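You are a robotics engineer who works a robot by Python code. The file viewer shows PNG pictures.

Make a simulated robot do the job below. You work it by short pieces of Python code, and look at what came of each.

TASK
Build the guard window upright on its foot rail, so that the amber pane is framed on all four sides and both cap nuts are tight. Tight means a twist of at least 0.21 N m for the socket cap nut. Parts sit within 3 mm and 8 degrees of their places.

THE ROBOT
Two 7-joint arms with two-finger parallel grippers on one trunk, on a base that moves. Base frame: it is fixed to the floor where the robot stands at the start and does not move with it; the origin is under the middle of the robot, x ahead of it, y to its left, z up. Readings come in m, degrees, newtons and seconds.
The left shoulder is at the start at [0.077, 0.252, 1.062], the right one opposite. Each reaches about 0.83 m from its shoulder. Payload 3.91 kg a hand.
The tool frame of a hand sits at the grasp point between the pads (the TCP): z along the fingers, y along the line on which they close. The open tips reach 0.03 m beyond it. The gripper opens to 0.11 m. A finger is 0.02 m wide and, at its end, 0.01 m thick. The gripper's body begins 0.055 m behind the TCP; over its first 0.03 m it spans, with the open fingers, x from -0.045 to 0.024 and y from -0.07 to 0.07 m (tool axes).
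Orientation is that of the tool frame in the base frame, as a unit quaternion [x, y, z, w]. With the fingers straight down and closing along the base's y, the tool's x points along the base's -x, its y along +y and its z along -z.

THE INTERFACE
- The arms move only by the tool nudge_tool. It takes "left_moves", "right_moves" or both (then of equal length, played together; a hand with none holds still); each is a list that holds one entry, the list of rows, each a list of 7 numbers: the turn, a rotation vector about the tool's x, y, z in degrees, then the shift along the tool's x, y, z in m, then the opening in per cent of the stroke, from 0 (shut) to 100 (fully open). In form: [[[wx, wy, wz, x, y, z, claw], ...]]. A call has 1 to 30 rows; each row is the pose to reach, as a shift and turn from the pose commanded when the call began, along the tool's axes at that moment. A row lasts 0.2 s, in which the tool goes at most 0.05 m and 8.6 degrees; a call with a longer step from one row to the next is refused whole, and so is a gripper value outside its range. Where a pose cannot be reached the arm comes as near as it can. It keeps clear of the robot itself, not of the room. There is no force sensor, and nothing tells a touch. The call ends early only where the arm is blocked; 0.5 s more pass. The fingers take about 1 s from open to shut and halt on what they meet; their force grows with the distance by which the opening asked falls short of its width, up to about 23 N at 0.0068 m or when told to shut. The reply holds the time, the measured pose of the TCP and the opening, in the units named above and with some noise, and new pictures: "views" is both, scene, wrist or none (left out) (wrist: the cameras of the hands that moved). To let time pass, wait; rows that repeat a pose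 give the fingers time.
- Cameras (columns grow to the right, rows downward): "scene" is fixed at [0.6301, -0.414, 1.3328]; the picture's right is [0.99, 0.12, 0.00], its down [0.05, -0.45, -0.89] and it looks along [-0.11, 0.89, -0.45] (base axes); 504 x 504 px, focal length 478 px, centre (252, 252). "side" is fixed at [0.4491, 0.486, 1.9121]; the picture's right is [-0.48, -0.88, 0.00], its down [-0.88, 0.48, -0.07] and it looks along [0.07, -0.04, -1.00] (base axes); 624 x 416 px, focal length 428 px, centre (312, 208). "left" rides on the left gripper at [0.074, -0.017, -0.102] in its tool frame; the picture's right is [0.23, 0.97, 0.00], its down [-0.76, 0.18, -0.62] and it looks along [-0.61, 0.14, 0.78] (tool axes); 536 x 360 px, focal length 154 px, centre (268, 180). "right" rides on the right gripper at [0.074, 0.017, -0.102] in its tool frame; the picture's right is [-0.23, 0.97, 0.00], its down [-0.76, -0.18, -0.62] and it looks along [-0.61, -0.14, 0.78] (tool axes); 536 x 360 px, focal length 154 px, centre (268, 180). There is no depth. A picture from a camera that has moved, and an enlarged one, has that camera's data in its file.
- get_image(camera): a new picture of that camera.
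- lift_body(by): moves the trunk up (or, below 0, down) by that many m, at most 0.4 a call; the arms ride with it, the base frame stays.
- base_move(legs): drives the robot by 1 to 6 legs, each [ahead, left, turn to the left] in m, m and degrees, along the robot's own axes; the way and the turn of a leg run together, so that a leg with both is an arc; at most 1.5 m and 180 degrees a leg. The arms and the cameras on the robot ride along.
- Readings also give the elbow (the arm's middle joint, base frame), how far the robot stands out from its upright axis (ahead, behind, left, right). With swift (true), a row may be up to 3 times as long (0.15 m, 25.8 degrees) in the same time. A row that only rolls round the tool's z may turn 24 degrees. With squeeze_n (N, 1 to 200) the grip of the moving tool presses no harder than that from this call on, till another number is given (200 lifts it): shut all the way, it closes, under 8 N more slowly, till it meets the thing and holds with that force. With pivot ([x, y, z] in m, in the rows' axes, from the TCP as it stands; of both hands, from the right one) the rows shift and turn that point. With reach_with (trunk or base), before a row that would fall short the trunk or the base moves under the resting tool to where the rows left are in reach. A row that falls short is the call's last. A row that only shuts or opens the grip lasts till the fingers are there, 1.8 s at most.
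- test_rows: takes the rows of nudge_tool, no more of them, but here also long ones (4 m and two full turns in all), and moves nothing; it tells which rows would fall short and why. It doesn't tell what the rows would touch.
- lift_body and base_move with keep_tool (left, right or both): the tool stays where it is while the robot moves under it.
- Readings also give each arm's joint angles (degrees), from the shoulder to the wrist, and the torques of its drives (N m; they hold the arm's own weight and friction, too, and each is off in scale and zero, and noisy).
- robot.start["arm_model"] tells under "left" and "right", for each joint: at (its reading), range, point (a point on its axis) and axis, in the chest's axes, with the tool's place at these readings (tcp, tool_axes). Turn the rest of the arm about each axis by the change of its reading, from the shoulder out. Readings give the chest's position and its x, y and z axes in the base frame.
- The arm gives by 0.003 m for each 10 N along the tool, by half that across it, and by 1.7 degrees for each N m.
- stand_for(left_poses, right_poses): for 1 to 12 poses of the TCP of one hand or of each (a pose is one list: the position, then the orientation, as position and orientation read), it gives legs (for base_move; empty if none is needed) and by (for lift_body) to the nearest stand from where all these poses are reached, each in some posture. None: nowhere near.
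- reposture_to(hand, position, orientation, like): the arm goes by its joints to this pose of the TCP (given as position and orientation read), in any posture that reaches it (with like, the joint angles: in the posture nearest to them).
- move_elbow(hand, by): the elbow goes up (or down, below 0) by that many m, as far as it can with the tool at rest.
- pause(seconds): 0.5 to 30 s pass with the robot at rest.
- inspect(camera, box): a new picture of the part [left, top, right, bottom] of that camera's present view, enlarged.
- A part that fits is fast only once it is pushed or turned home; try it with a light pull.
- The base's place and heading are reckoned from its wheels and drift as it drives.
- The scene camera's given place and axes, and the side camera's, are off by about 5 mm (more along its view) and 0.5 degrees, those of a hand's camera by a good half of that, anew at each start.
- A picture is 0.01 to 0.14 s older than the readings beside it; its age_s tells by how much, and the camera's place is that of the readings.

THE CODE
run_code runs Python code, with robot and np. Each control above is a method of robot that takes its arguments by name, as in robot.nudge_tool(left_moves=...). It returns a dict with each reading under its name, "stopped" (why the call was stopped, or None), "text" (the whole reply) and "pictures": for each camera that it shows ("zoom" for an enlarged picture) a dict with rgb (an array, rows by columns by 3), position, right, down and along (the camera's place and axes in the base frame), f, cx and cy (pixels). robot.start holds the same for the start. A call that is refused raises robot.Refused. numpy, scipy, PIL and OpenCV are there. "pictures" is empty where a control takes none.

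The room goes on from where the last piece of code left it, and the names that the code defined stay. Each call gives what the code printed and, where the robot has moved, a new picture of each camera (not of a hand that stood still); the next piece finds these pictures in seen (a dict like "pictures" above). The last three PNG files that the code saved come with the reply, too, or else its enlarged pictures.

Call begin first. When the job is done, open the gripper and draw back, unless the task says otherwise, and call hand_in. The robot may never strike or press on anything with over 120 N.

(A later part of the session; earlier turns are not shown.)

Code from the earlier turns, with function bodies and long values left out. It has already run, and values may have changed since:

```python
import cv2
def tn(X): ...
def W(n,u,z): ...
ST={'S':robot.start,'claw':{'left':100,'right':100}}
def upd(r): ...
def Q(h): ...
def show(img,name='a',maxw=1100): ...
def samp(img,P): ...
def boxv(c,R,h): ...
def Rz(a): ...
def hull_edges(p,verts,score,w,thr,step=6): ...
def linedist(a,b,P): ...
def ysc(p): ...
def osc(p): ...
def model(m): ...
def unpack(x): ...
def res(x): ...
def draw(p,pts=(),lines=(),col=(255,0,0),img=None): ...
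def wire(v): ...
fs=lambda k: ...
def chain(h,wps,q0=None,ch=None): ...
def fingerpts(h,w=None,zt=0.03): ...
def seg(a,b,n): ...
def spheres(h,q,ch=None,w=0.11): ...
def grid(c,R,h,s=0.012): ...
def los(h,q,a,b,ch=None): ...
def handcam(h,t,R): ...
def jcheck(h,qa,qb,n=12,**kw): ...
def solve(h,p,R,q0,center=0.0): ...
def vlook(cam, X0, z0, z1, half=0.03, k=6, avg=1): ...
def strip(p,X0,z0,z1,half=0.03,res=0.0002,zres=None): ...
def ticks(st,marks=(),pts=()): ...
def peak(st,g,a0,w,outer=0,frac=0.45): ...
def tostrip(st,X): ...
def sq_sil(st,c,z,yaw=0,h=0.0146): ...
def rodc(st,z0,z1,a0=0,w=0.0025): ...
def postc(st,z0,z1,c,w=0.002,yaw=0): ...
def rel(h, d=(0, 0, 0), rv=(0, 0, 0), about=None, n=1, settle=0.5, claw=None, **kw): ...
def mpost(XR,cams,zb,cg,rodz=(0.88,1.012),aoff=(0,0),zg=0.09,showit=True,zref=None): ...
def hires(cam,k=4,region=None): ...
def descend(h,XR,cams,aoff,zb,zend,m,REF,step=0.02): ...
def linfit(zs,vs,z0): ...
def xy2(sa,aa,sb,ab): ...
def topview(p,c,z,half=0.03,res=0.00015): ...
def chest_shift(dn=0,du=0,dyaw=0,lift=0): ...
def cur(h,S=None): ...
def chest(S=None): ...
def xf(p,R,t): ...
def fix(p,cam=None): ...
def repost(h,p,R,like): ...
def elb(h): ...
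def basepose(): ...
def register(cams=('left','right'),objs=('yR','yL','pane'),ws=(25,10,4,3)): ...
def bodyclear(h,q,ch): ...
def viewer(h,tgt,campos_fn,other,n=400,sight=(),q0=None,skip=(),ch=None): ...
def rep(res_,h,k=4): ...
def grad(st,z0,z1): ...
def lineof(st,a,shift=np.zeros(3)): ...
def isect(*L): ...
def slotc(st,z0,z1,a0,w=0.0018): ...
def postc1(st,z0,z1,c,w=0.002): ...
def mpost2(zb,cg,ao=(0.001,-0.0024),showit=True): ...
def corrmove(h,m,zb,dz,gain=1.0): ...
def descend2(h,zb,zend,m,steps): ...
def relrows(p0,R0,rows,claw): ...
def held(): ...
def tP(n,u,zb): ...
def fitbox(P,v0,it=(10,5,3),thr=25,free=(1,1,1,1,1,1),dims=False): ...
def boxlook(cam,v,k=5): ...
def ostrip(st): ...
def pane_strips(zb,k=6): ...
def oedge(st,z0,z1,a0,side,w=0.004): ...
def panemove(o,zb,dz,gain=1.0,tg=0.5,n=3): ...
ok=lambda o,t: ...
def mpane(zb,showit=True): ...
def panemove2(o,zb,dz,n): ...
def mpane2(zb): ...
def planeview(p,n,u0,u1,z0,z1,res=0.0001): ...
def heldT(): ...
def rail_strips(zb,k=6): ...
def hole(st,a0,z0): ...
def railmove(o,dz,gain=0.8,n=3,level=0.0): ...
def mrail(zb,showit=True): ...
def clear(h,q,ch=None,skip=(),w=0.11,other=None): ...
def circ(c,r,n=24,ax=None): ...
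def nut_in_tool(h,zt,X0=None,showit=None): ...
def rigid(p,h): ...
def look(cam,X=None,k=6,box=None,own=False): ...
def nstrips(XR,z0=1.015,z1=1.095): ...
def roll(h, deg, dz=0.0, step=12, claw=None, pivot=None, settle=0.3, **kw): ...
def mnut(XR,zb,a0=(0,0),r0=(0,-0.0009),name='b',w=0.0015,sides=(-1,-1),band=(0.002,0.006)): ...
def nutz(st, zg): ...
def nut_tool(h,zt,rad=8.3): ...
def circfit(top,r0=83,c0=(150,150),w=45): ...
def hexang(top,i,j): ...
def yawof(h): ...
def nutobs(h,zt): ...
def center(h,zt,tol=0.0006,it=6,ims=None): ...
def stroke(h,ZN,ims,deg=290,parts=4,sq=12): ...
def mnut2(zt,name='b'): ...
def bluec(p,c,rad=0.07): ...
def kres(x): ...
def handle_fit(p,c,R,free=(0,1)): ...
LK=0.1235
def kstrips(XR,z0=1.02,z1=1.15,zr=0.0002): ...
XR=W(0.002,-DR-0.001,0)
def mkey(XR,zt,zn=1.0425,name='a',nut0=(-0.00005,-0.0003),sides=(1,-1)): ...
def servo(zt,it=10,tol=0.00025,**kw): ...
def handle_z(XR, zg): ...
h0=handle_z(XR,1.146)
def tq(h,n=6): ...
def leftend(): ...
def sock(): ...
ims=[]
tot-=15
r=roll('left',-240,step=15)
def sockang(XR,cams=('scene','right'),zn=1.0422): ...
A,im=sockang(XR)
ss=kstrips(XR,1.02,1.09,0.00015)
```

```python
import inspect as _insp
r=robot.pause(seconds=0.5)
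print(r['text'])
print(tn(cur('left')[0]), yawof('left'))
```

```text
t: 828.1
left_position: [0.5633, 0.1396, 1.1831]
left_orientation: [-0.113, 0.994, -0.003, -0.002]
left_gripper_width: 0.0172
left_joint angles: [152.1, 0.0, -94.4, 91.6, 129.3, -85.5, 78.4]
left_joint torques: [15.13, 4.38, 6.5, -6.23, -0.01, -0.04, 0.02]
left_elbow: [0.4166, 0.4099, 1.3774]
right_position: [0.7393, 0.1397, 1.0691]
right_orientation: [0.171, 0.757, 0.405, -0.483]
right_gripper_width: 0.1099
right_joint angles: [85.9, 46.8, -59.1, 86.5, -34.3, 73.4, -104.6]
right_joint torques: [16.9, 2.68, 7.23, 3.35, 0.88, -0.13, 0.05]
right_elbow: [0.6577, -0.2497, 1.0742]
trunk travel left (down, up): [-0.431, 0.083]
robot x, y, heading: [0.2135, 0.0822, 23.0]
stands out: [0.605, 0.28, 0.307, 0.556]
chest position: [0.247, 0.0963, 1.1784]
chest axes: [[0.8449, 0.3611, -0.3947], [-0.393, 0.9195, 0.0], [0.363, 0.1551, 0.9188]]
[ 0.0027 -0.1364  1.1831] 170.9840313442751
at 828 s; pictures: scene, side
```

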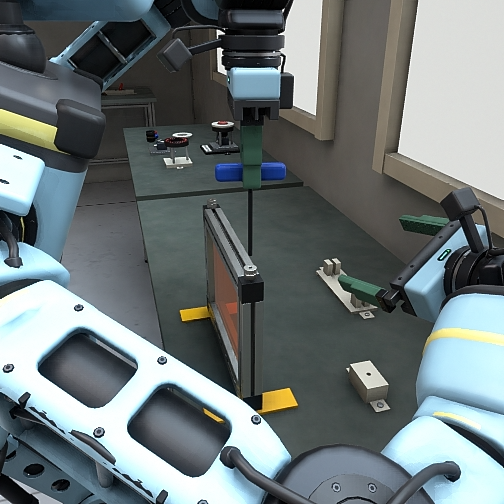

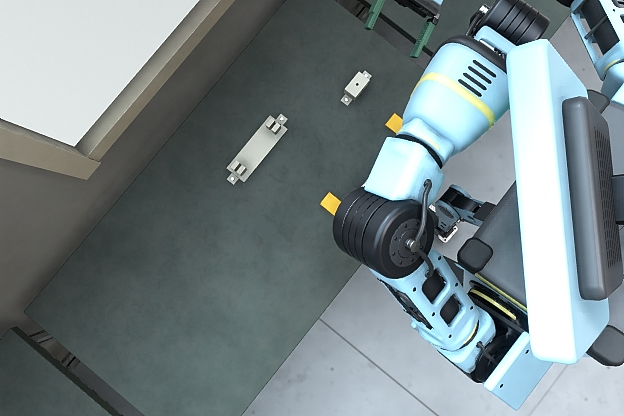

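```python
print(tn(XR), LK)
rel('left',(0,0,-0.0135),n=3)
p=tn(cur('left')[0]); zt=p[2]-LK
print(p,zt)
print(mkey(XR,zt,nut0=(0,-0.0012)))
```

```text
[ 0.002  -0.1356  0.    ] 0.1235
[ 0.0016 -0.1367  1.1698] 1.0462999999999998
nut -0.01(17.1) key -0.97(5.5) | nut -1.27(16.9) key -2.41(5.5) off [-1.1319 -0.5152]
[-0.0011 -0.0005]
at 830 s; pictures: scene, left, side, a.png
```

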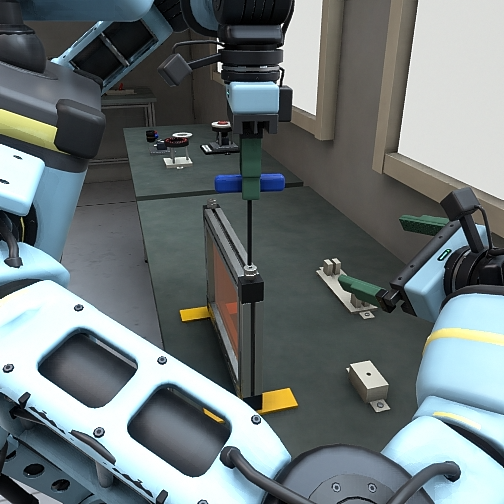

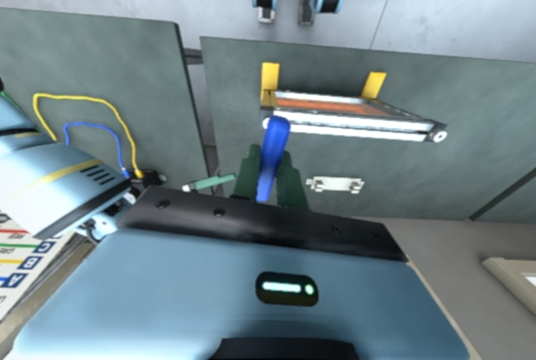

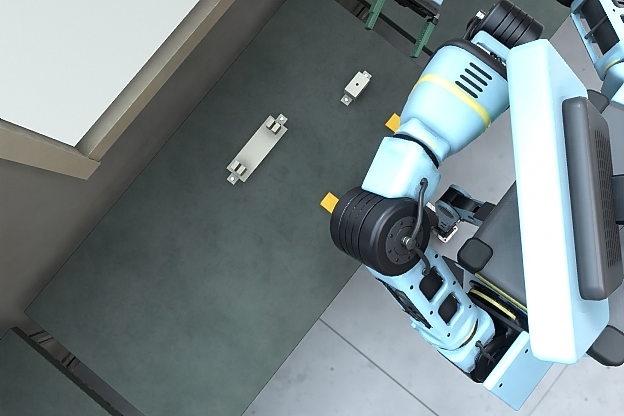

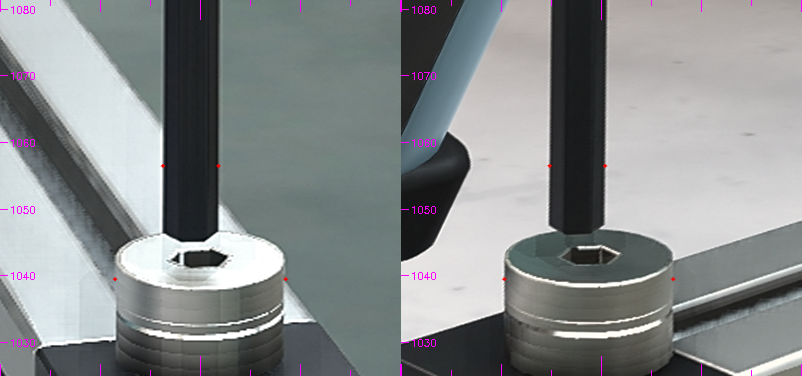

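```python
servo(zt,nut0=(0,-0.0012))
print(tn(cur('left')[0]), (yawof('left')-90)%60)
print(sockang(XR))
```

```text
nut -0.02(17.1) key -0.97(5.5) | nut -1.26(16.9) key -2.41(5.5) off [-1.1301 -0.5321]
nut -0.01(17.1) key 0.07(5.5) | nut -1.42(16.6) key -1.94(5.5) off [-0.076  -0.6243]
nut -0.02(17.1) key 0.09(5.5) | nut -1.43(16.6) key -1.03(5.5) off [0.2055 0.3427]
nut -0.02(17.1) key 0.09(5.5) | nut -1.42(16.6) key -1.05(5.5) off [0.1953 0.3235]
nut -0.01(17.1) key 0.09(5.5) | nut -1.26(16.9) key -1.06(5.5) off [0.1463 0.1476]
[ 0.0034 -0.1369  1.1684] 20.98403134427511
([np.float64(25.0), np.float64(23.0)], array([[[108, 122, 120],
        [108, 122, 121],
        [108, 122, 121],
        ...,
        [100,  99,  94],
        [ 86,  86,  81],
        [ 75,  76,  72]],

       [[108, 122, 120],
        [109, 123, 121],
        [109, 123, 121],
        ...,
        [118, 117, 112],
        [ 96,  96,  91],
        [ 79,  80,  76]],

       [[108, 122, 120],
        [108, 122, 120],
        [108, 123, 120],
        ...,
        [138, 135, 130],
        [113, 112, 107],
        [ 95,  95,  90]],

       ...,

       [[211, 222, 224],
        [211, 222, 224],
        [211, 221, 223],
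        ...,
        [ 20,  20,  22],
        [ 20,  20,  22],
        [ 20,  20,  22]],

       [[211, 221, 224],
        [211, 221, 224],
        [211, 221, 223],
        ...,
        [ 20,  20,  22],
        [ 20,  20,  22],
        [ 20,  20,  22]],

       [[212, 221, 224],
        [211, 221, 224],
        [210, 221, 223],
        ...,
        [ 20,  20,  22],
        [ 20,  20,  22],
        [ 20,  20,  21]]], shape=(300, 600, 3), dtype=uint8))
at 833 s; pictures: scene, side, a.png
```

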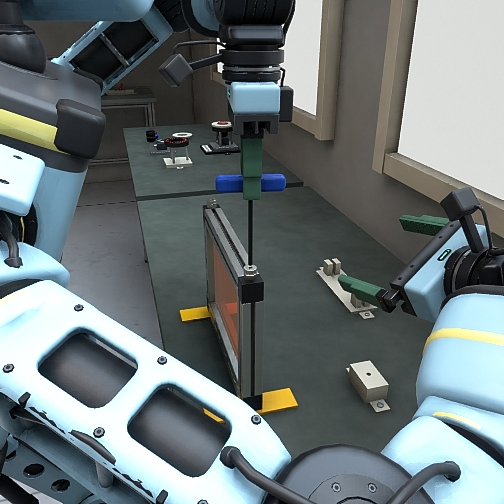

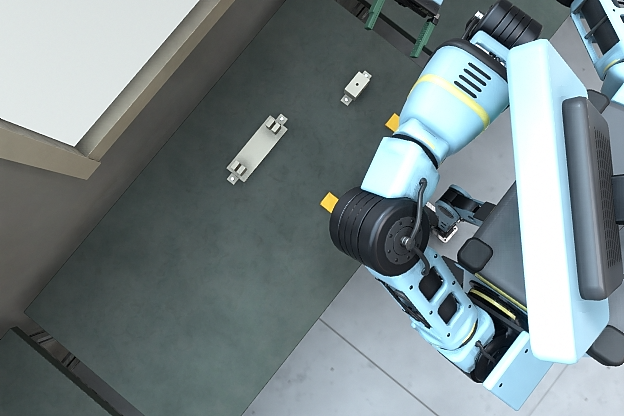

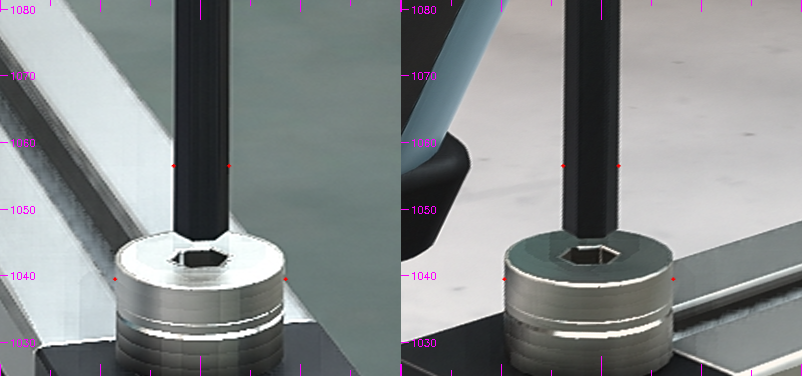

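```python
roll('left',-3)
print('tq',tq('left'))
z0=tn(cur('left')[0])[2]
for i in range(4):
    rel('left',(0,0,-0.002))
    print(tn(cur('left')[0]), (yawof('left')-90)%60, tq('left',3))
im=kstrips(XR,1.02,1.2,0.0003)
print(type(im))
```

```text
tq [15.2283  4.2483  6.71   -5.9133 -0.03   -0.01    0.0267]
[ 0.0028 -0.1365  1.1679] 23.99748979979435 [15.2367  4.2567  6.6833 -5.95    0.     -0.0167 -0.0033]
[ 0.0024 -0.1364  1.166 ] 23.99748979979435 [15.2567  4.12    6.6433 -5.9367 -0.0233 -0.0233  0.0167]
[ 0.0027 -0.1368  1.164 ] 23.99748979979435 [15.2433  4.28    6.7733 -6.1067 -0.0667  0.1133  0.    ]
[ 0.0029 -0.1368  1.1623] 23.99748979979435 [15.36    4.2567  6.75   -6.08   -0.0867  0.06    0.0167]
<class 'list'>
at 848 s; pictures: scene, left, side, 2812_zoom.png, 2813_zoom.png, 2814_zoom.png
```

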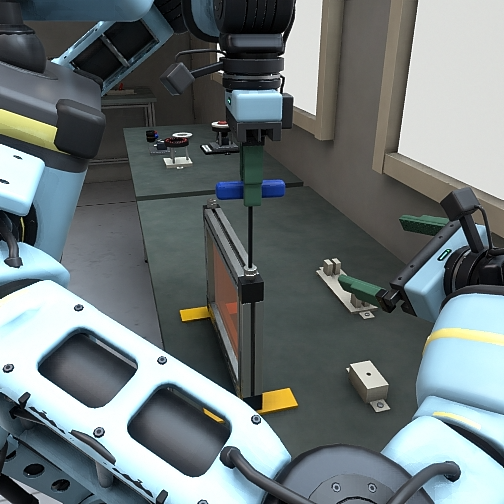

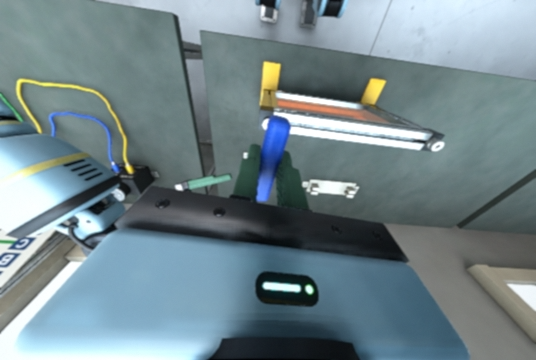

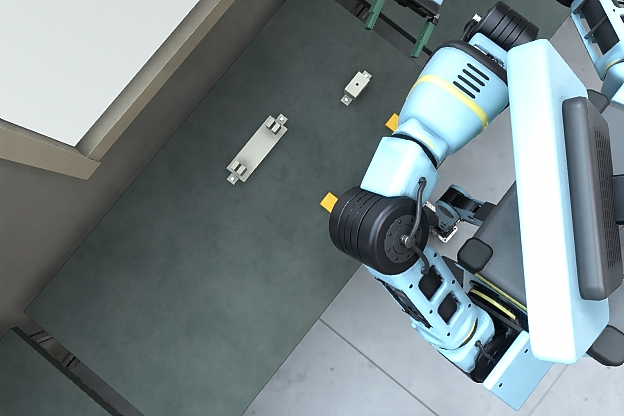

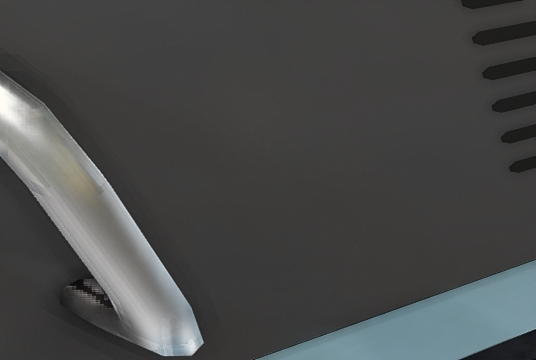

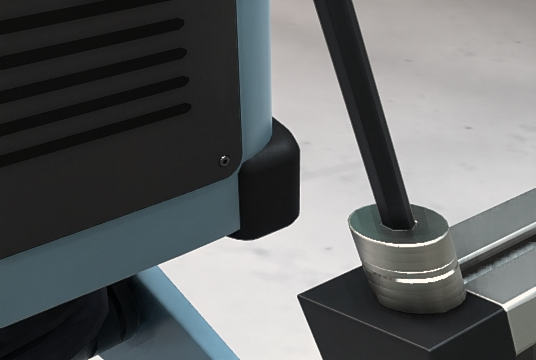

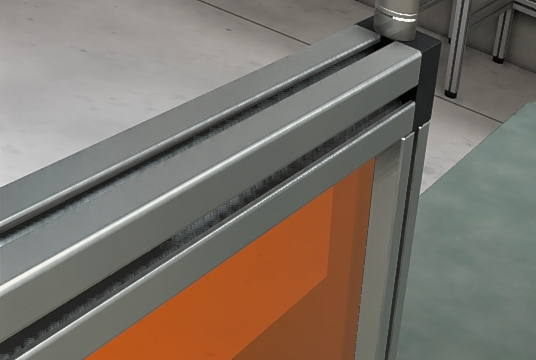

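```python
def st(h='left',n=4):
    T=[];Wd=[];J=[];P=[]
    for i in range(n):
        r=robot.pause(seconds=0.5)
        T.append(r[h+'_joint torques']);Wd.append(r[h+'_gripper_width']);J.append(r[h+'_joint angles'][6]);P.append(r[h+'_position'])
    T=np.mean(T,0)
    return dict(T=T,w=np.mean(Wd),j7=np.mean(J),p=np.mean(P,0))
def pst(tag='',n=3):
    s=st('left',n)
    print(tag,'key%5.1f j7 %.1f w %.2f  t7 %.3f  t5 %.2f t6 %.2f t1 %.2f t4 %.2f z %.4f'%((yawof('left')-90)%60,s['j7'],s['w']*1000,s['T'][6],s['T'][4],s['T'][5],s['T'][0],s['T'][3],s['p'][2]))
    return s
for i in range(2):
    rel('left',(0,0,-0.001)); pst()
r=robot.nudge_tool(left_moves=[[[0,0,0,0,0,0,0]]*3],squeeze_n=15); pst('15N')
r=robot.nudge_tool(left_moves=[[[0,0,0,0,0,0,0]]*3],squeeze_n=8); pst('8N')
print(handle_z(XR,tn(cur('left')[0])[2]))
```

```text
key 24.0 j7 82.4 w 17.20  t7 0.030  t5 -0.07 t6 -0.02 t1 15.33 t4 -5.95 z 1.1604
 key 24.0 j7 82.5 w 17.20  t7 0.033  t5 -0.03 t6 0.01 t1 14.26 t4 -5.16 z 1.1603
15N key 24.0 j7 82.5 w 17.40  t7 0.010  t5 -0.04 t6 -0.00 t1 14.32 t4 -5.04 z 1.1603
8N key 24.0 j7 82.5 w 17.80  t7 0.040  t5 0.01 t6 0.01 t1 14.26 t4 -5.08 z 1.1603
1.1403000000000043
at 857 s; pictures: scene, side, 2835_zoom.png
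```

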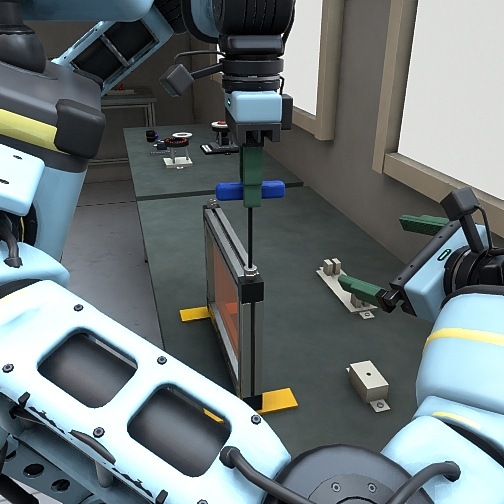

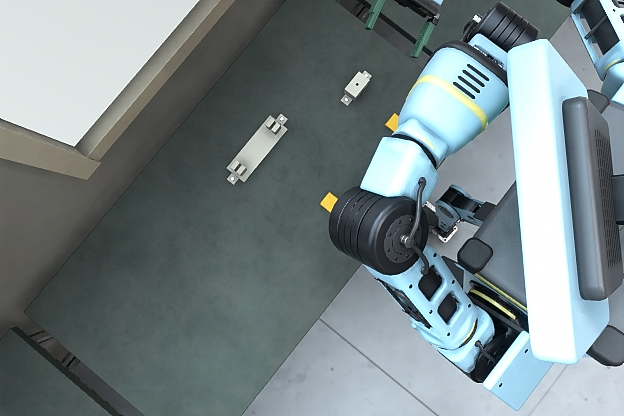

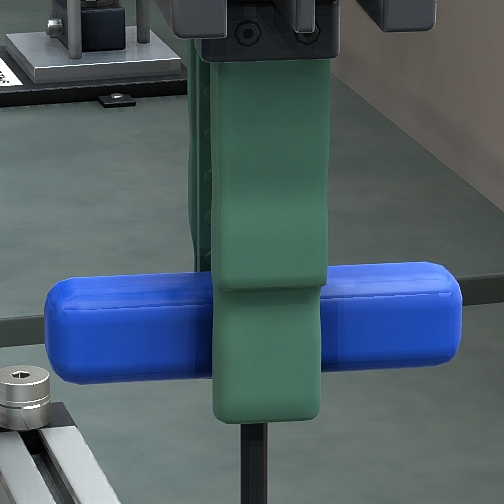

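```python
for i in range(11):
    roll('left',3); s=pst('%2d'%(3*i+3),2)
    if s['w']>0.0215: break
```

```text
3 key 21.2 j7 80.1 w 17.80  t7 0.005  t5 -0.01 t6 -0.06 t1 14.04 t4 -4.88 z 1.1603
 6 key 18.2 j7 77.5 w 17.80  t7 0.015  t5 -0.04 t6 -0.03 t1 15.16 t4 -5.82 z 1.1604
 9 key 15.2 j7 74.4 w 17.80  t7 -0.010  t5 -0.01 t6 0.01 t1 14.05 t4 -4.81 z 1.1603
12 key 12.4 j7 71.8 w 17.80  t7 -0.045  t5 -0.03 t6 -0.01 t1 14.38 t4 -4.67 z 1.1603
15 key  9.4 j7 69.1 w 17.80  t7 -0.025  t5 -0.28 t6 0.07 t1 14.46 t4 -5.09 z 1.1604
18 key  6.1 j7 66.0 w 17.80  t7 -0.055  t5 -0.29 t6 0.08 t1 14.86 t4 -5.00 z 1.1596
21 key  3.2 j7 63.5 w 17.80  t7 -0.010  t5 -0.40 t6 0.08 t1 14.73 t4 -4.99 z 1.1596
24 key  0.2 j7 60.9 w 17.80  t7 0.015  t5 -0.04 t6 -0.08 t1 15.53 t4 -5.33 z 1.1596
27 key 57.2 j7 57.9 w 17.80  t7 -0.010  t5 -0.01 t6 -0.04 t1 15.46 t4 -5.11 z 1.1596
30 key 54.2 j7 55.2 w 17.80  t7 0.035  t5 -0.02 t6 -0.05 t1 14.54 t4 -4.58 z 1.1596
33 key 51.2 j7 52.5 w 17.80  t7 0.065  t5 -0.06 t6 -0.08 t1 15.61 t4 -5.03 z 1.1596
at 879 s; pictures: scene, left, side
```

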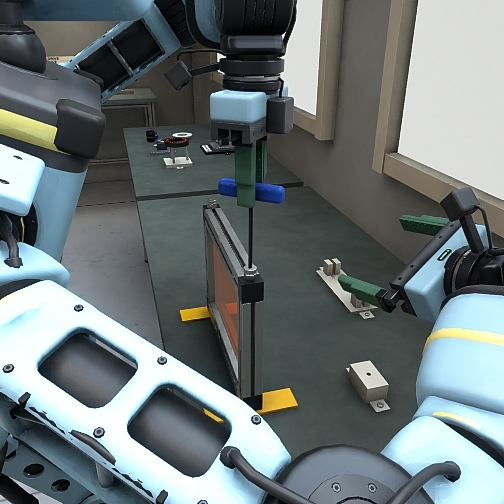

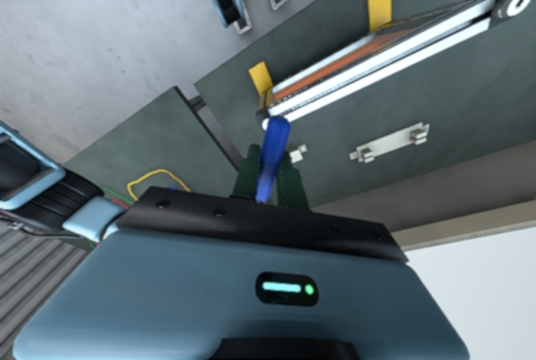

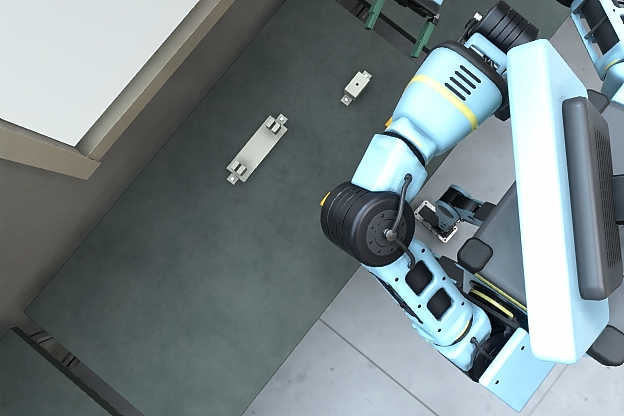

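```python
a,img=sockang(XR); print(a)
Xn=XR+np.array([0,0,1.042])
z1=look('scene',Xn,k=6); z2=look('right',Xn,k=6)
print(type(z1))
from PIL import Image
def crop(pic,X,half=45,s=5):
    d=X-np.array(pic['position']); z=d@np.array(pic['along'])
    c=pic['cx']+pic['f']*(d@np.array(pic['right']))/z; r=pic['cy']+pic['f']*(d@np.array(pic['down']))/z
    im=Image.fromarray(pic['rgb']).crop((int(c-half),int(r-half),int(c+half),int(r+half))).resize((2*half*s,2*half*s),Image.BICUBIC)
    return np.array(im)
show(np.hstack([crop(z1,Xn,60,4),crop(z2,Xn,60,4)]),'a')
show(img,'b')
```

```text
[np.float64(29.0), np.float64(36.0)]
<class 'dict'>
at 879 s; pictures: a.png, b.png
```

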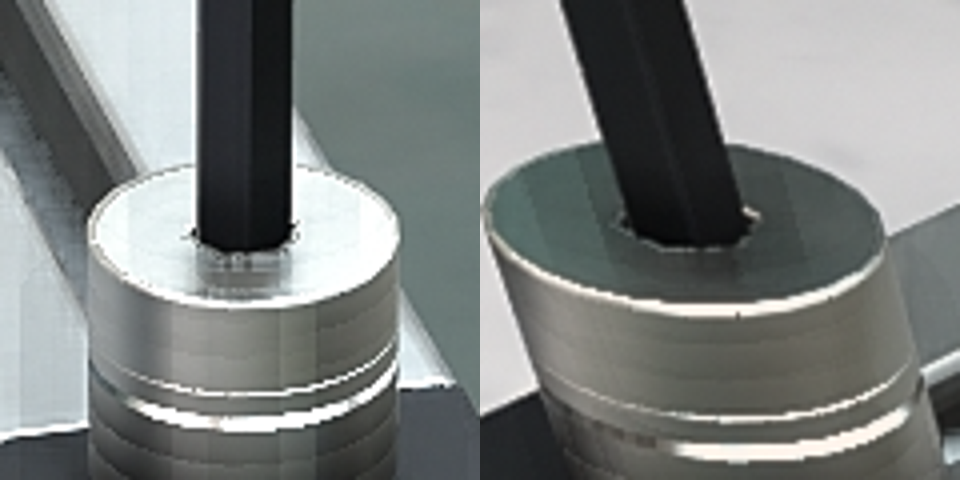

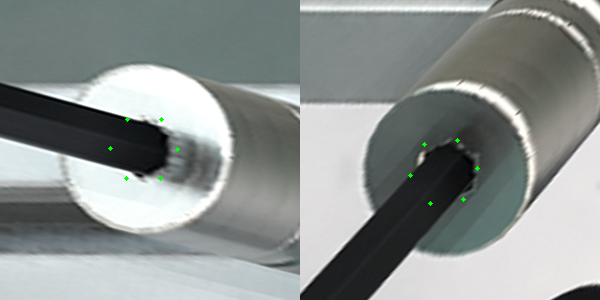

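```python
r=robot.nudge_tool(left_moves=[[[0,0,0,0,0,0,0]]*3],squeeze_n=200); pst('full')
def nutview(name='a'):
    Xn=XR+np.array([0,0,1.042])
    z1=look('scene',Xn,k=6); z2=look('right',Xn,k=6)
    return np.hstack([crop(z1,Xn,60,4),crop(z2,Xn,60,4)])
rows=[[0,0,a,0,0,0,0] for a in (23.5,47,70.5,87.2)]
r=robot.nudge_tool(left_moves=[rows]); print(r['stopped']); pst('fast',6)
show(nutview(),'a')
```

```text
full key 51.2 j7 52.5 w 16.90  t7 0.050  t5 -0.04 t6 -0.04 t1 15.50 t4 -5.05 z 1.1596
None
fast key 51.2 j7 -29.4 w 16.90  t7 0.018  t5 -0.07 t6 -0.06 t1 15.60 t4 -2.95 z 1.1602
at 885 s; pictures: scene, left, side, a.png
```

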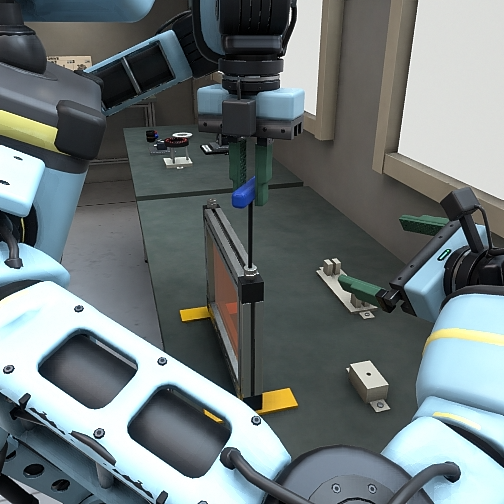

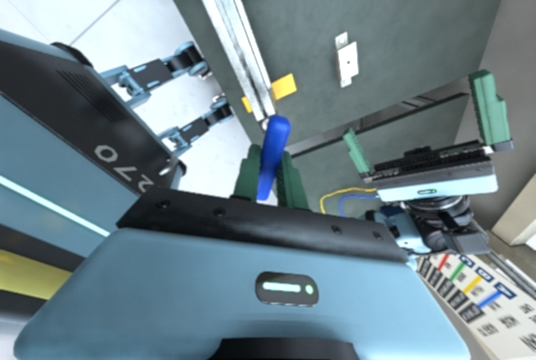

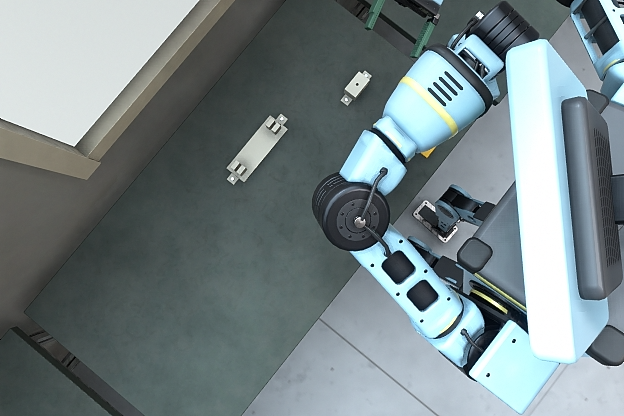

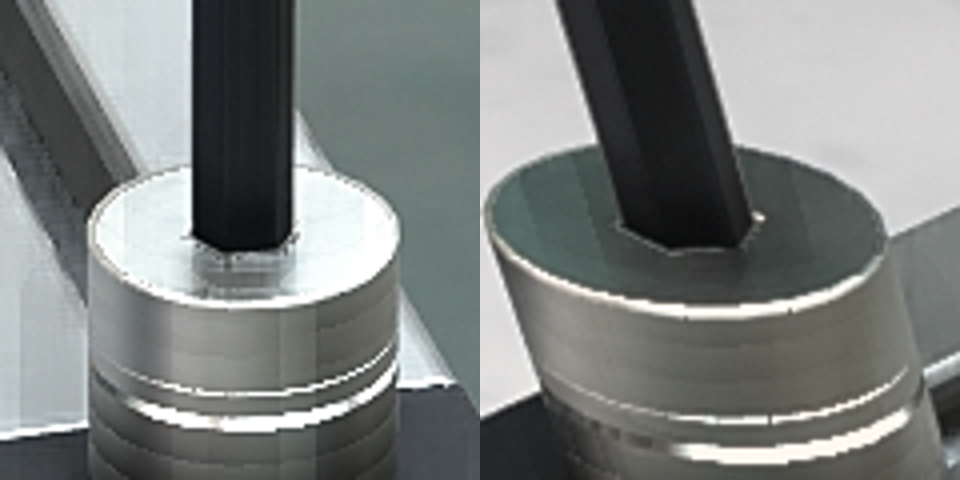

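```python
import cv2
def keyang(r): 
    from scipy.spatial.transform import Rotation as _R
    return r
rel('left',(0,0,0))
print((yawof('left')-90)%60)
z1b=look('scene',Xn,k=6)
A=crop(z1,Xn,60,1).astype(np.float32).mean(2); B=crop(z1b,Xn,60,1).astype(np.float32).mean(2)
def shift(A,B,box):
    x0,y0,x1,y1=box
    m=np.zeros(A.shape,np.uint8); m[y0:y1,x0:x1]=1
    w=np.eye(2,3,dtype=np.float32)
    cc,w=cv2.findTransformECC(A,B,w,cv2.MOTION_TRANSLATION,(3,200,1e-6),m,1)
    return cc,w[:,2]
print('nut',shift(A,B,(15,68,105,112)))
for i in range(3):
    rel('left',(0,0,0.003)); pst('',2)
rel('left',(0,0,0.008)); 
a,img=sockang(XR); print(a)
show(img,'b'); show(nutview(),'a')
```

```text
23.633248164981318
nut (0.9932492428521541, array([-0.0069,  0.0082], dtype=float32))
 key 23.9 j7 -29.4 w 16.90  t7 0.045  t5 -0.42 t6 -0.04 t1 16.78 t4 -3.94 z 1.1630
 key 24.0 j7 -29.4 w 16.90  t7 0.055  t5 -0.19 t6 -0.04 t1 16.59 t4 -3.51 z 1.1639
 key 24.0 j7 -29.5 w 16.90  t7 0.010  t5 -0.06 t6 -0.04 t1 16.64 t4 -3.52 z 1.1689
[np.float64(27.0), np.float64(22.0)]
at 893 s; pictures: scene, left, side, b.png, a.png
```

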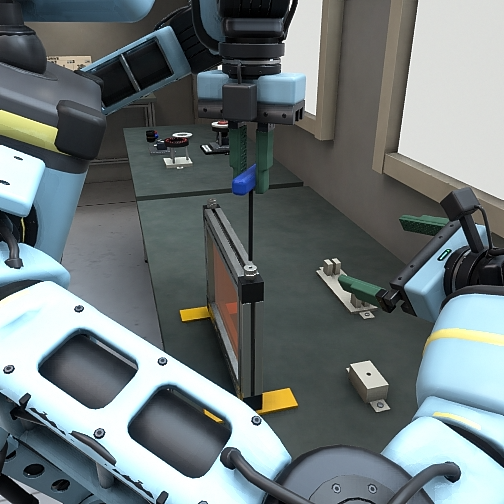

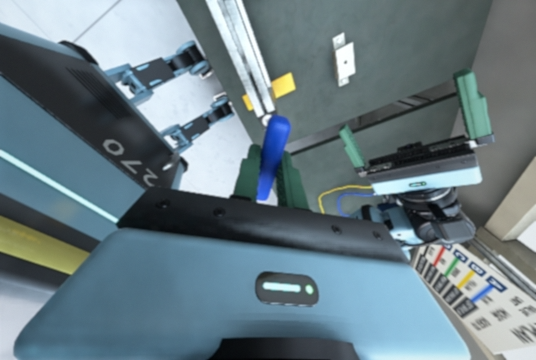

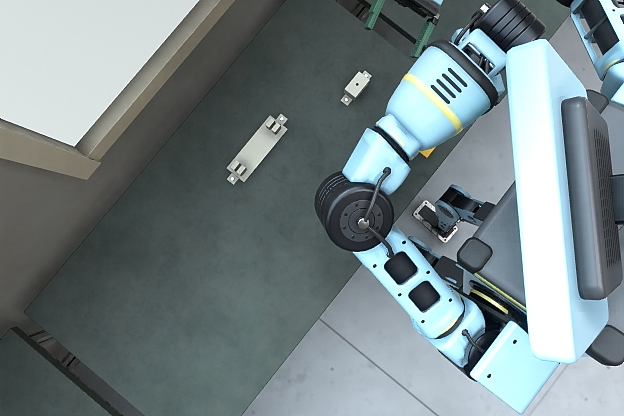

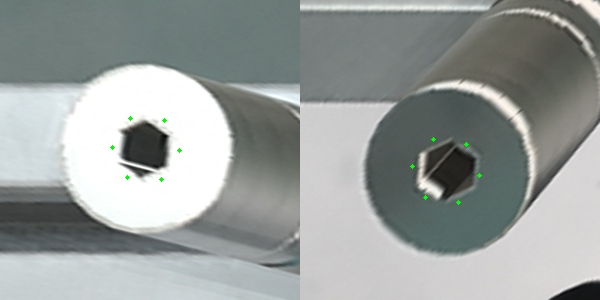

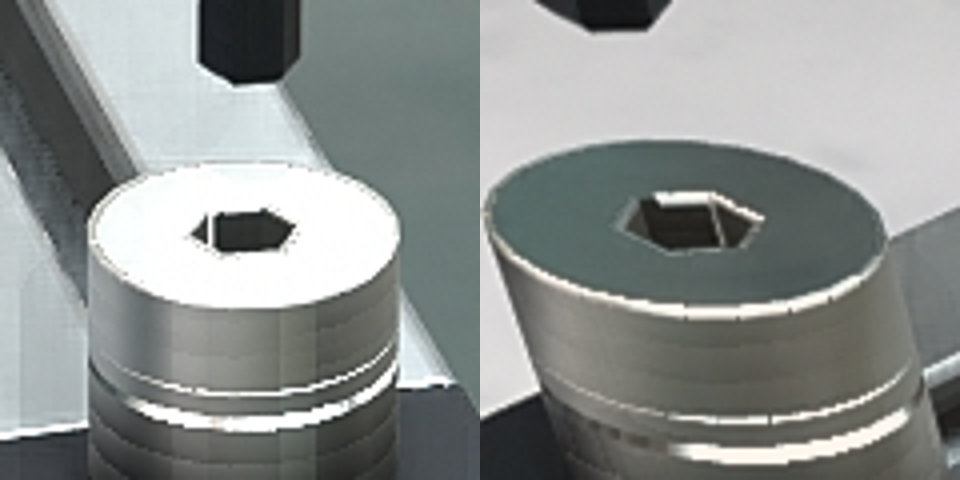

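```python
p=tn(cur('left')[0]); print(p)
rel('left',(0,0,1.1695-p[2]),n=2)
p=tn(cur('left')[0]); zt=p[2]-LK; print(p,zt)
servo(zt,nut0=(0,-0.0012))
```

```text
[ 0.0032 -0.1373  1.1768]
[ 0.0027 -0.1362  1.1693] 1.0457999999999998
nut -0.10(16.7) key 0.37(5.4) | nut -1.24(16.9) key -1.14(5.5) off [ 0.4216 -0.2367]
nut -0.10(16.7) key 0.35(5.5) | nut -1.26(16.9) key -1.18(5.5) off [ 0.3903 -0.2559]
nut -0.10(16.7) key 0.35(5.5) | nut -1.41(16.6) key -1.17(5.5) off [ 0.4444 -0.077 ]
nut -0.09(16.7) key 0.37(5.4) | nut -1.25(16.9) key -1.16(5.5) off [ 0.4163 -0.2449]
nut -0.10(16.7) key 0.38(5.4) | nut -1.26(16.9) key -1.16(5.5) off [ 0.4209 -0.2522]
nut -0.10(16.7) key -0.58(5.5) | nut -1.25(16.9) key -1.61(5.5) off [-0.5097 -0.0258]
nut -0.10(16.7) key -0.58(5.5) | nut -1.27(16.9) key -1.60(5.5) off [-0.4991  0.0016]
nut -0.10(16.7) key 0.45(5.5) | nut -1.25(16.9) key -1.16(5.5) off [ 0.4796 -0.3093]
nut -0.10(16.7) key 0.44(5.5) | nut -1.41(16.6) key -1.16(5.5) off [ 0.522  -0.1317]
nut -0.10(16.7) key 0.46(5.5) | nut -1.27(16.9) key -1.14(5.5) off [ 0.4983 -0.2813]
at 902 s; pictures: scene, left, side, a.png
```

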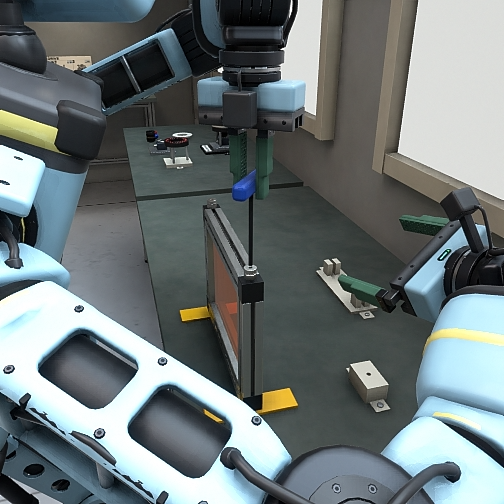

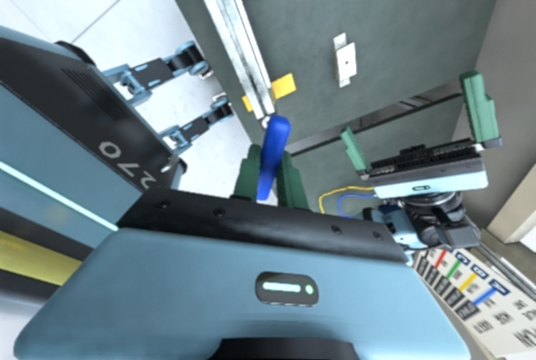

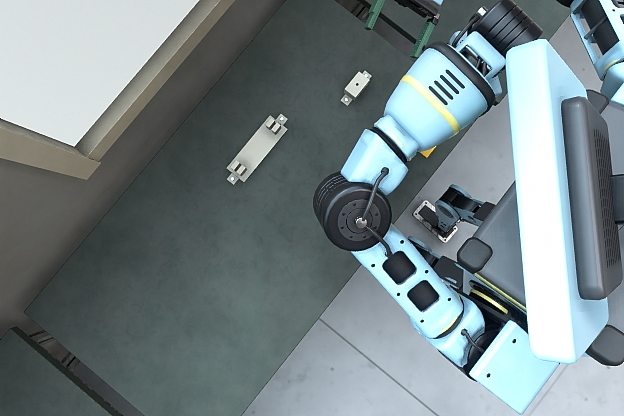

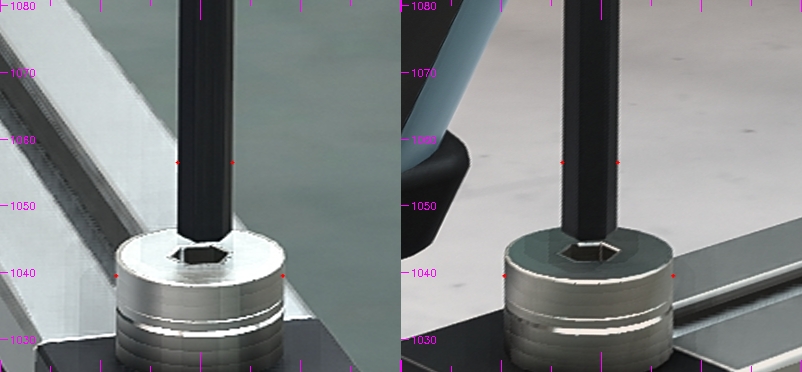

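```python
for i in range(6):
    rel('left',(0,0,-0.002 if i<4 else -0.001)); s=pst('',2)
    if s['T'][0]<14.6: break
show(nutview(),'a')
```

```text
key 24.0 j7 -29.4 w 16.90  t7 0.030  t5 -0.08 t6 -0.06 t1 16.55 t4 -3.41 z 1.1648
 key 24.0 j7 -29.1 w 16.90  t7 0.025  t5 0.07 t6 0.01 t1 16.29 t4 -3.42 z 1.1645
 key 24.0 j7 -29.1 w 16.90  t7 0.025  t5 0.03 t6 -0.04 t1 16.71 t4 -3.48 z 1.1628
 key 24.0 j7 -29.0 w 16.90  t7 0.025  t5 -0.03 t6 -0.05 t1 16.45 t4 -3.34 z 1.1615
 key 24.0 j7 -29.0 w 16.90  t7 0.035  t5 -0.06 t6 -0.08 t1 16.40 t4 -3.44 z 1.1591
 key 24.0 j7 -28.9 w 16.90  t7 0.020  t5 -0.04 t6 -0.03 t1 15.59 t4 -2.60 z 1.1591
at 914 s; pictures: scene, left, side, a.png
```

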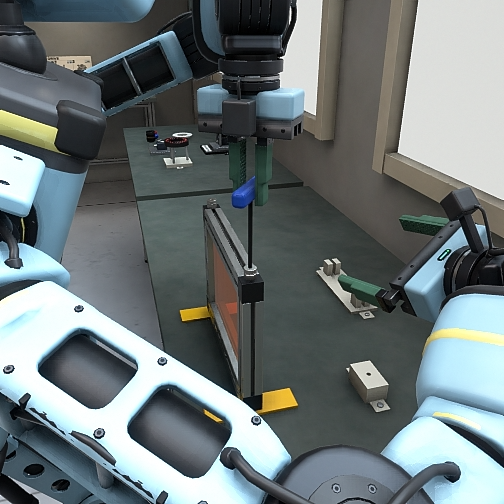

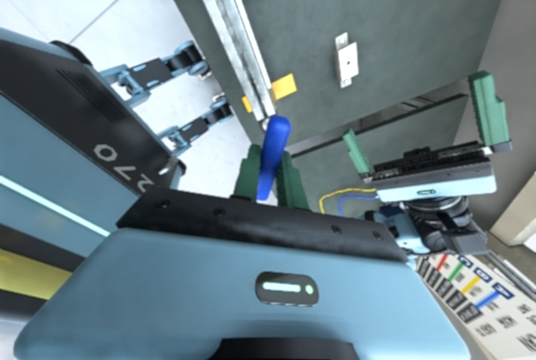

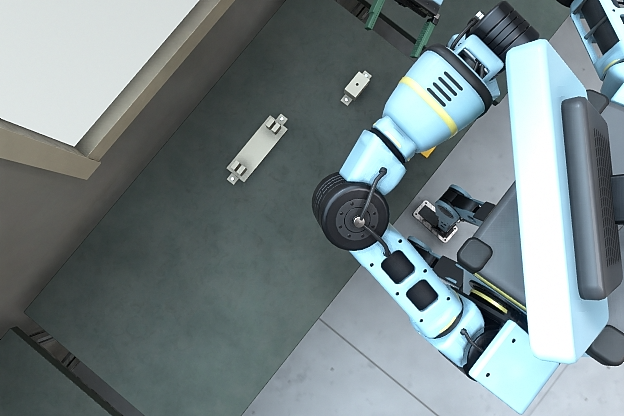

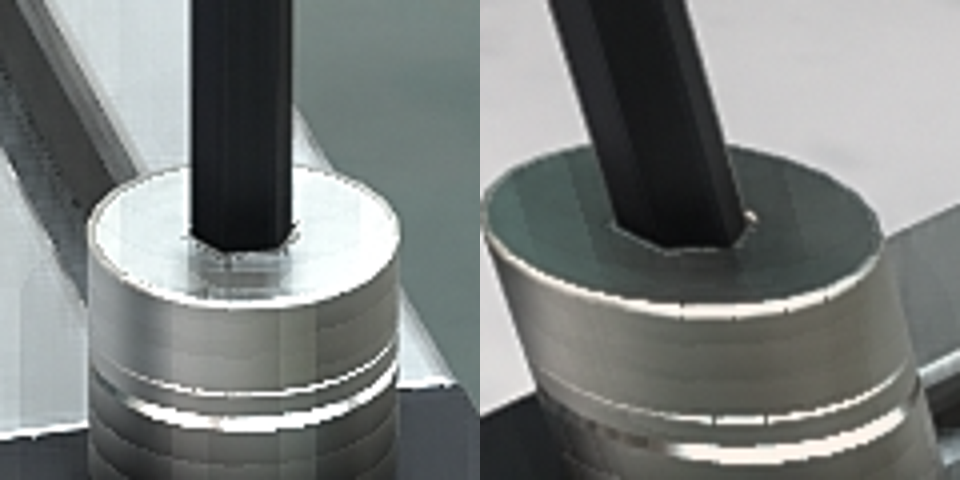

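```python
r=robot.nudge_tool(left_moves=[[[0,0,0,0,0,0,0]]*3],squeeze_n=8); pst('8N')
ims=[]
def nv(half=36,s=3):
    Xn=XR+np.array([0,0,1.042])
    return np.vstack([crop(look('scene',Xn,k=6),Xn,half,s),crop(look('right',Xn,k=6),Xn,half,s)])
for i in range(10):
    r=robot.nudge_tool(left_moves=[[[0,0,-3,0,0,0,0]]]); w0=r['left_gripper_width']; t0=r['left_joint torques'][6]
    rel('left',(0,0,0),settle=0.2)
    s=pst('%2d imm w %.1f t %.2f'%(3*i+3,w0*1000,t0),4)
    if i%2==1: ims.append(nv())
    if s['w']>0.0215: break
show(np.hstack(ims),'a')
```

```text
8N key 24.0 j7 -28.9 w 17.80  t7 0.033  t5 -0.02 t6 -0.03 t1 15.54 t4 -3.00 z 1.1591
Traceback (most recent call last):
  File "code135", line 8, in <module>
    rel('left',(0,0,0),settle=0.2)
    ~~~^^^^^^^^^^^^^^^^^^^^^^^^^^^
  File "code37", line 10, in rel
    if settle: r=upd(robot.pause(seconds=settle))
                     ~~~~~~~~~~~^^^^^^^^^^^^^^^^
Refused: 0.2 is not a number from 0.5 to 30
at 917 s; pictures: scene, left, side
```

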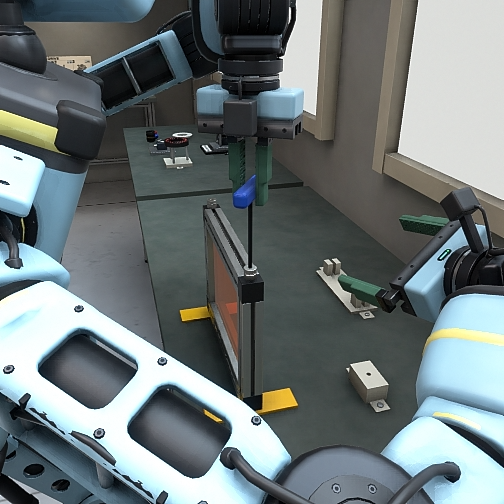

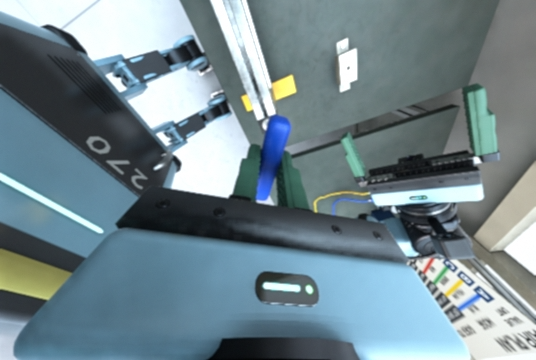

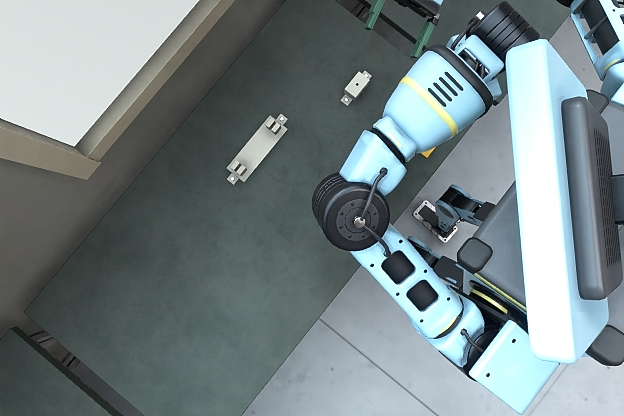

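```python
def turn(deg,step=24,n=4,tag='',**kw):
    k=int(np.ceil(abs(deg)/step-1e-9))
    rows=[[0,0,deg*(j+1)/k,0,0,0,0] for j in range(k)]
    r=upd(robot.nudge_tool(left_moves=[rows],**kw)); w0=r['left_gripper_width']; t0=r['left_joint torques'][6]
    if r['stopped']: print('STOP',r['stopped'])
    upd(robot.pause(seconds=0.5))
    s=pst('%s imm w %.1f t %5.2f'%(tag,w0*1000,t0),n); s['w0']=w0
    return s
ims=[]
for i in range(1,10):
    s=turn(-3,tag='%2d'%(3*i+3))
    if i%2==1: ims.append(nv())
    if s['w']>0.0215: break
show(np.hstack(ims),'a')
```

```text
6 imm w 17.8 t  0.10 key 29.8 j7 -23.5 w 17.80  t7 0.018  t5 -0.06 t6 0.01 t1 15.30 t4 -3.03 z 1.1591
 9 imm w 17.8 t  0.11 key 32.9 j7 -20.5 w 17.80  t7 0.025  t5 -0.04 t6 -0.07 t1 15.32 t4 -3.19 z 1.1591
12 imm w 17.8 t  0.13 key 35.8 j7 -17.8 w 17.80  t7 0.075  t5 -0.03 t6 -0.11 t1 14.62 t4 -2.70 z 1.1591
15 imm w 17.8 t  0.08 key 38.7 j7 -14.9 w 17.80  t7 0.058  t5 -0.05 t6 -0.15 t1 15.06 t4 -3.21 z 1.1591
18 imm w 17.8 t  0.11 key 41.7 j7 -12.1 w 17.80  t7 0.068  t5 -0.18 t6 -0.12 t1 15.21 t4 -3.29 z 1.1591
21 imm w 17.8 t  0.10 key 44.7 j7 -9.2 w 17.80  t7 0.113  t5 -0.10 t6 -0.08 t1 15.11 t4 -3.25 z 1.1591
24 imm w 17.8 t  0.13 key 47.8 j7 -6.4 w 17.80  t7 0.062  t5 0.10 t6 -0.11 t1 15.15 t4 -3.17 z 1.1600
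27 imm w 17.8 t  0.15 key 50.9 j7 -3.4 w 17.80  t7 0.052  t5 -0.08 t6 -0.04 t1 15.10 t4 -3.37 z 1.1605
30 imm w 17.8 t  0.09 key 53.8 j7 -0.7 w 17.80  t7 0.050  t5 -0.04 t6 -0.02 t1 15.14 t4 -3.42 z 1.1605
at 944 s; pictures: scene, left, side, a.png
```

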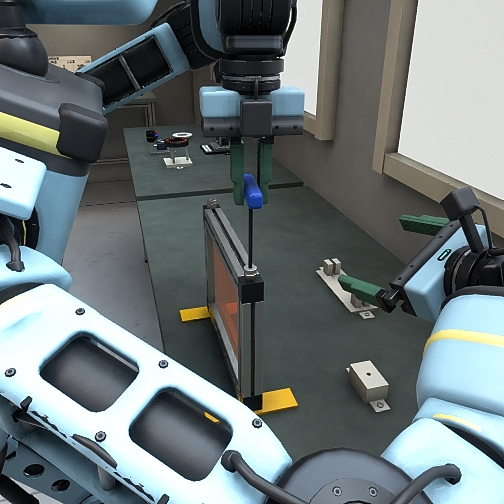

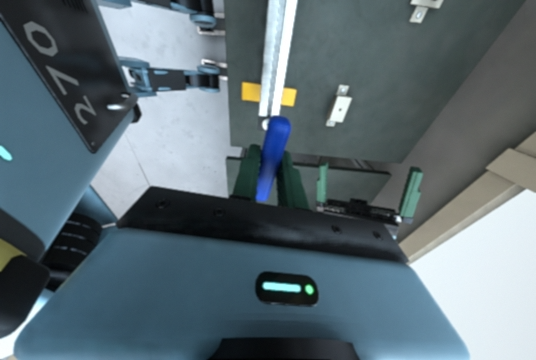

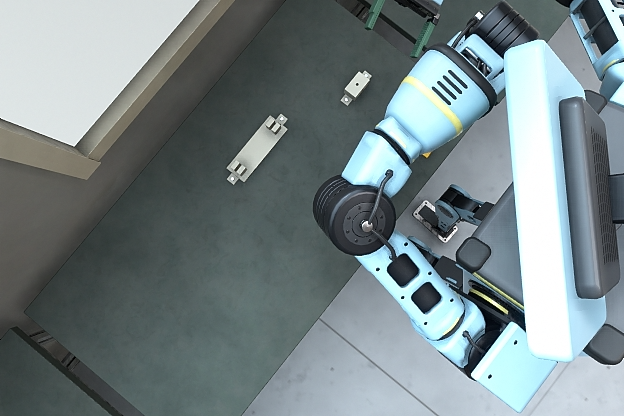

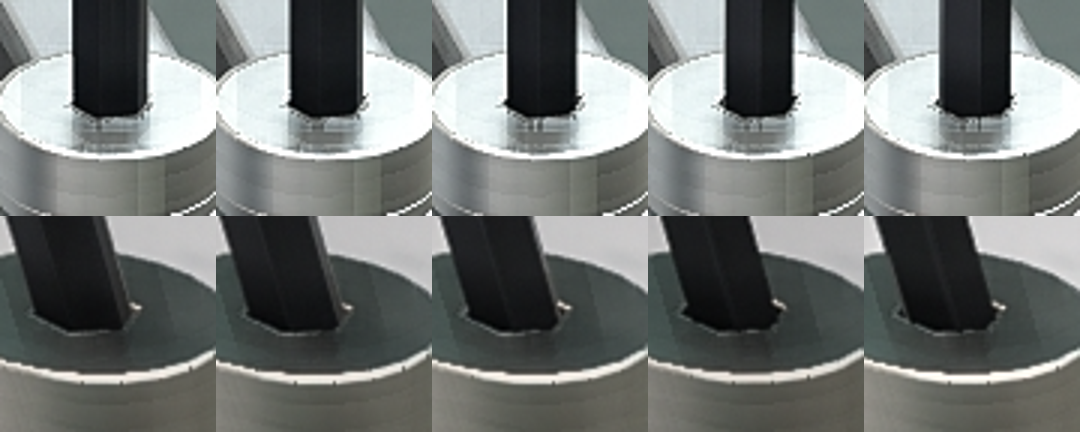

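```python
r=upd(robot.nudge_tool(left_moves=[[[0,0,0,0,0,0,0]]*3],squeeze_n=200)); pst('full',2)
turn(30,step=10,n=2)
for i in range(3):
    rel('left',(0,0,0.003))
rel('left',(0,0,0.02),n=2)
a,img=sockang(XR); print(a); show(img,'b')
XRr=XR.copy(); XRl=W(0.002,0.1335,0)
a,img2=sockang(XRl); print(a); show(img2,'c')
print(tn(cur('left')[0]),yawof('left'),Q('left'),tn(elb('left')))
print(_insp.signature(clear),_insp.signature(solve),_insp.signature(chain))
```

```text
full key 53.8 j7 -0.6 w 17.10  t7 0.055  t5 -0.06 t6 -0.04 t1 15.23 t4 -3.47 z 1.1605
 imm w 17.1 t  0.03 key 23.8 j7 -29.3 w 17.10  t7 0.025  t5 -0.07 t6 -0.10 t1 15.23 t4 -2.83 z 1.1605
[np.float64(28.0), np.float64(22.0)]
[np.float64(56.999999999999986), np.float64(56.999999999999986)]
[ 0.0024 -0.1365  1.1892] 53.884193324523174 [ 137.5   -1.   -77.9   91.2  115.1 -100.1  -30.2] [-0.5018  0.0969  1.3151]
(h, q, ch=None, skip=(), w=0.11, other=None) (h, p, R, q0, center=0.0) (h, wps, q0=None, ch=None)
at 953 s; pictures: scene, left, side, b.png, c.png
```

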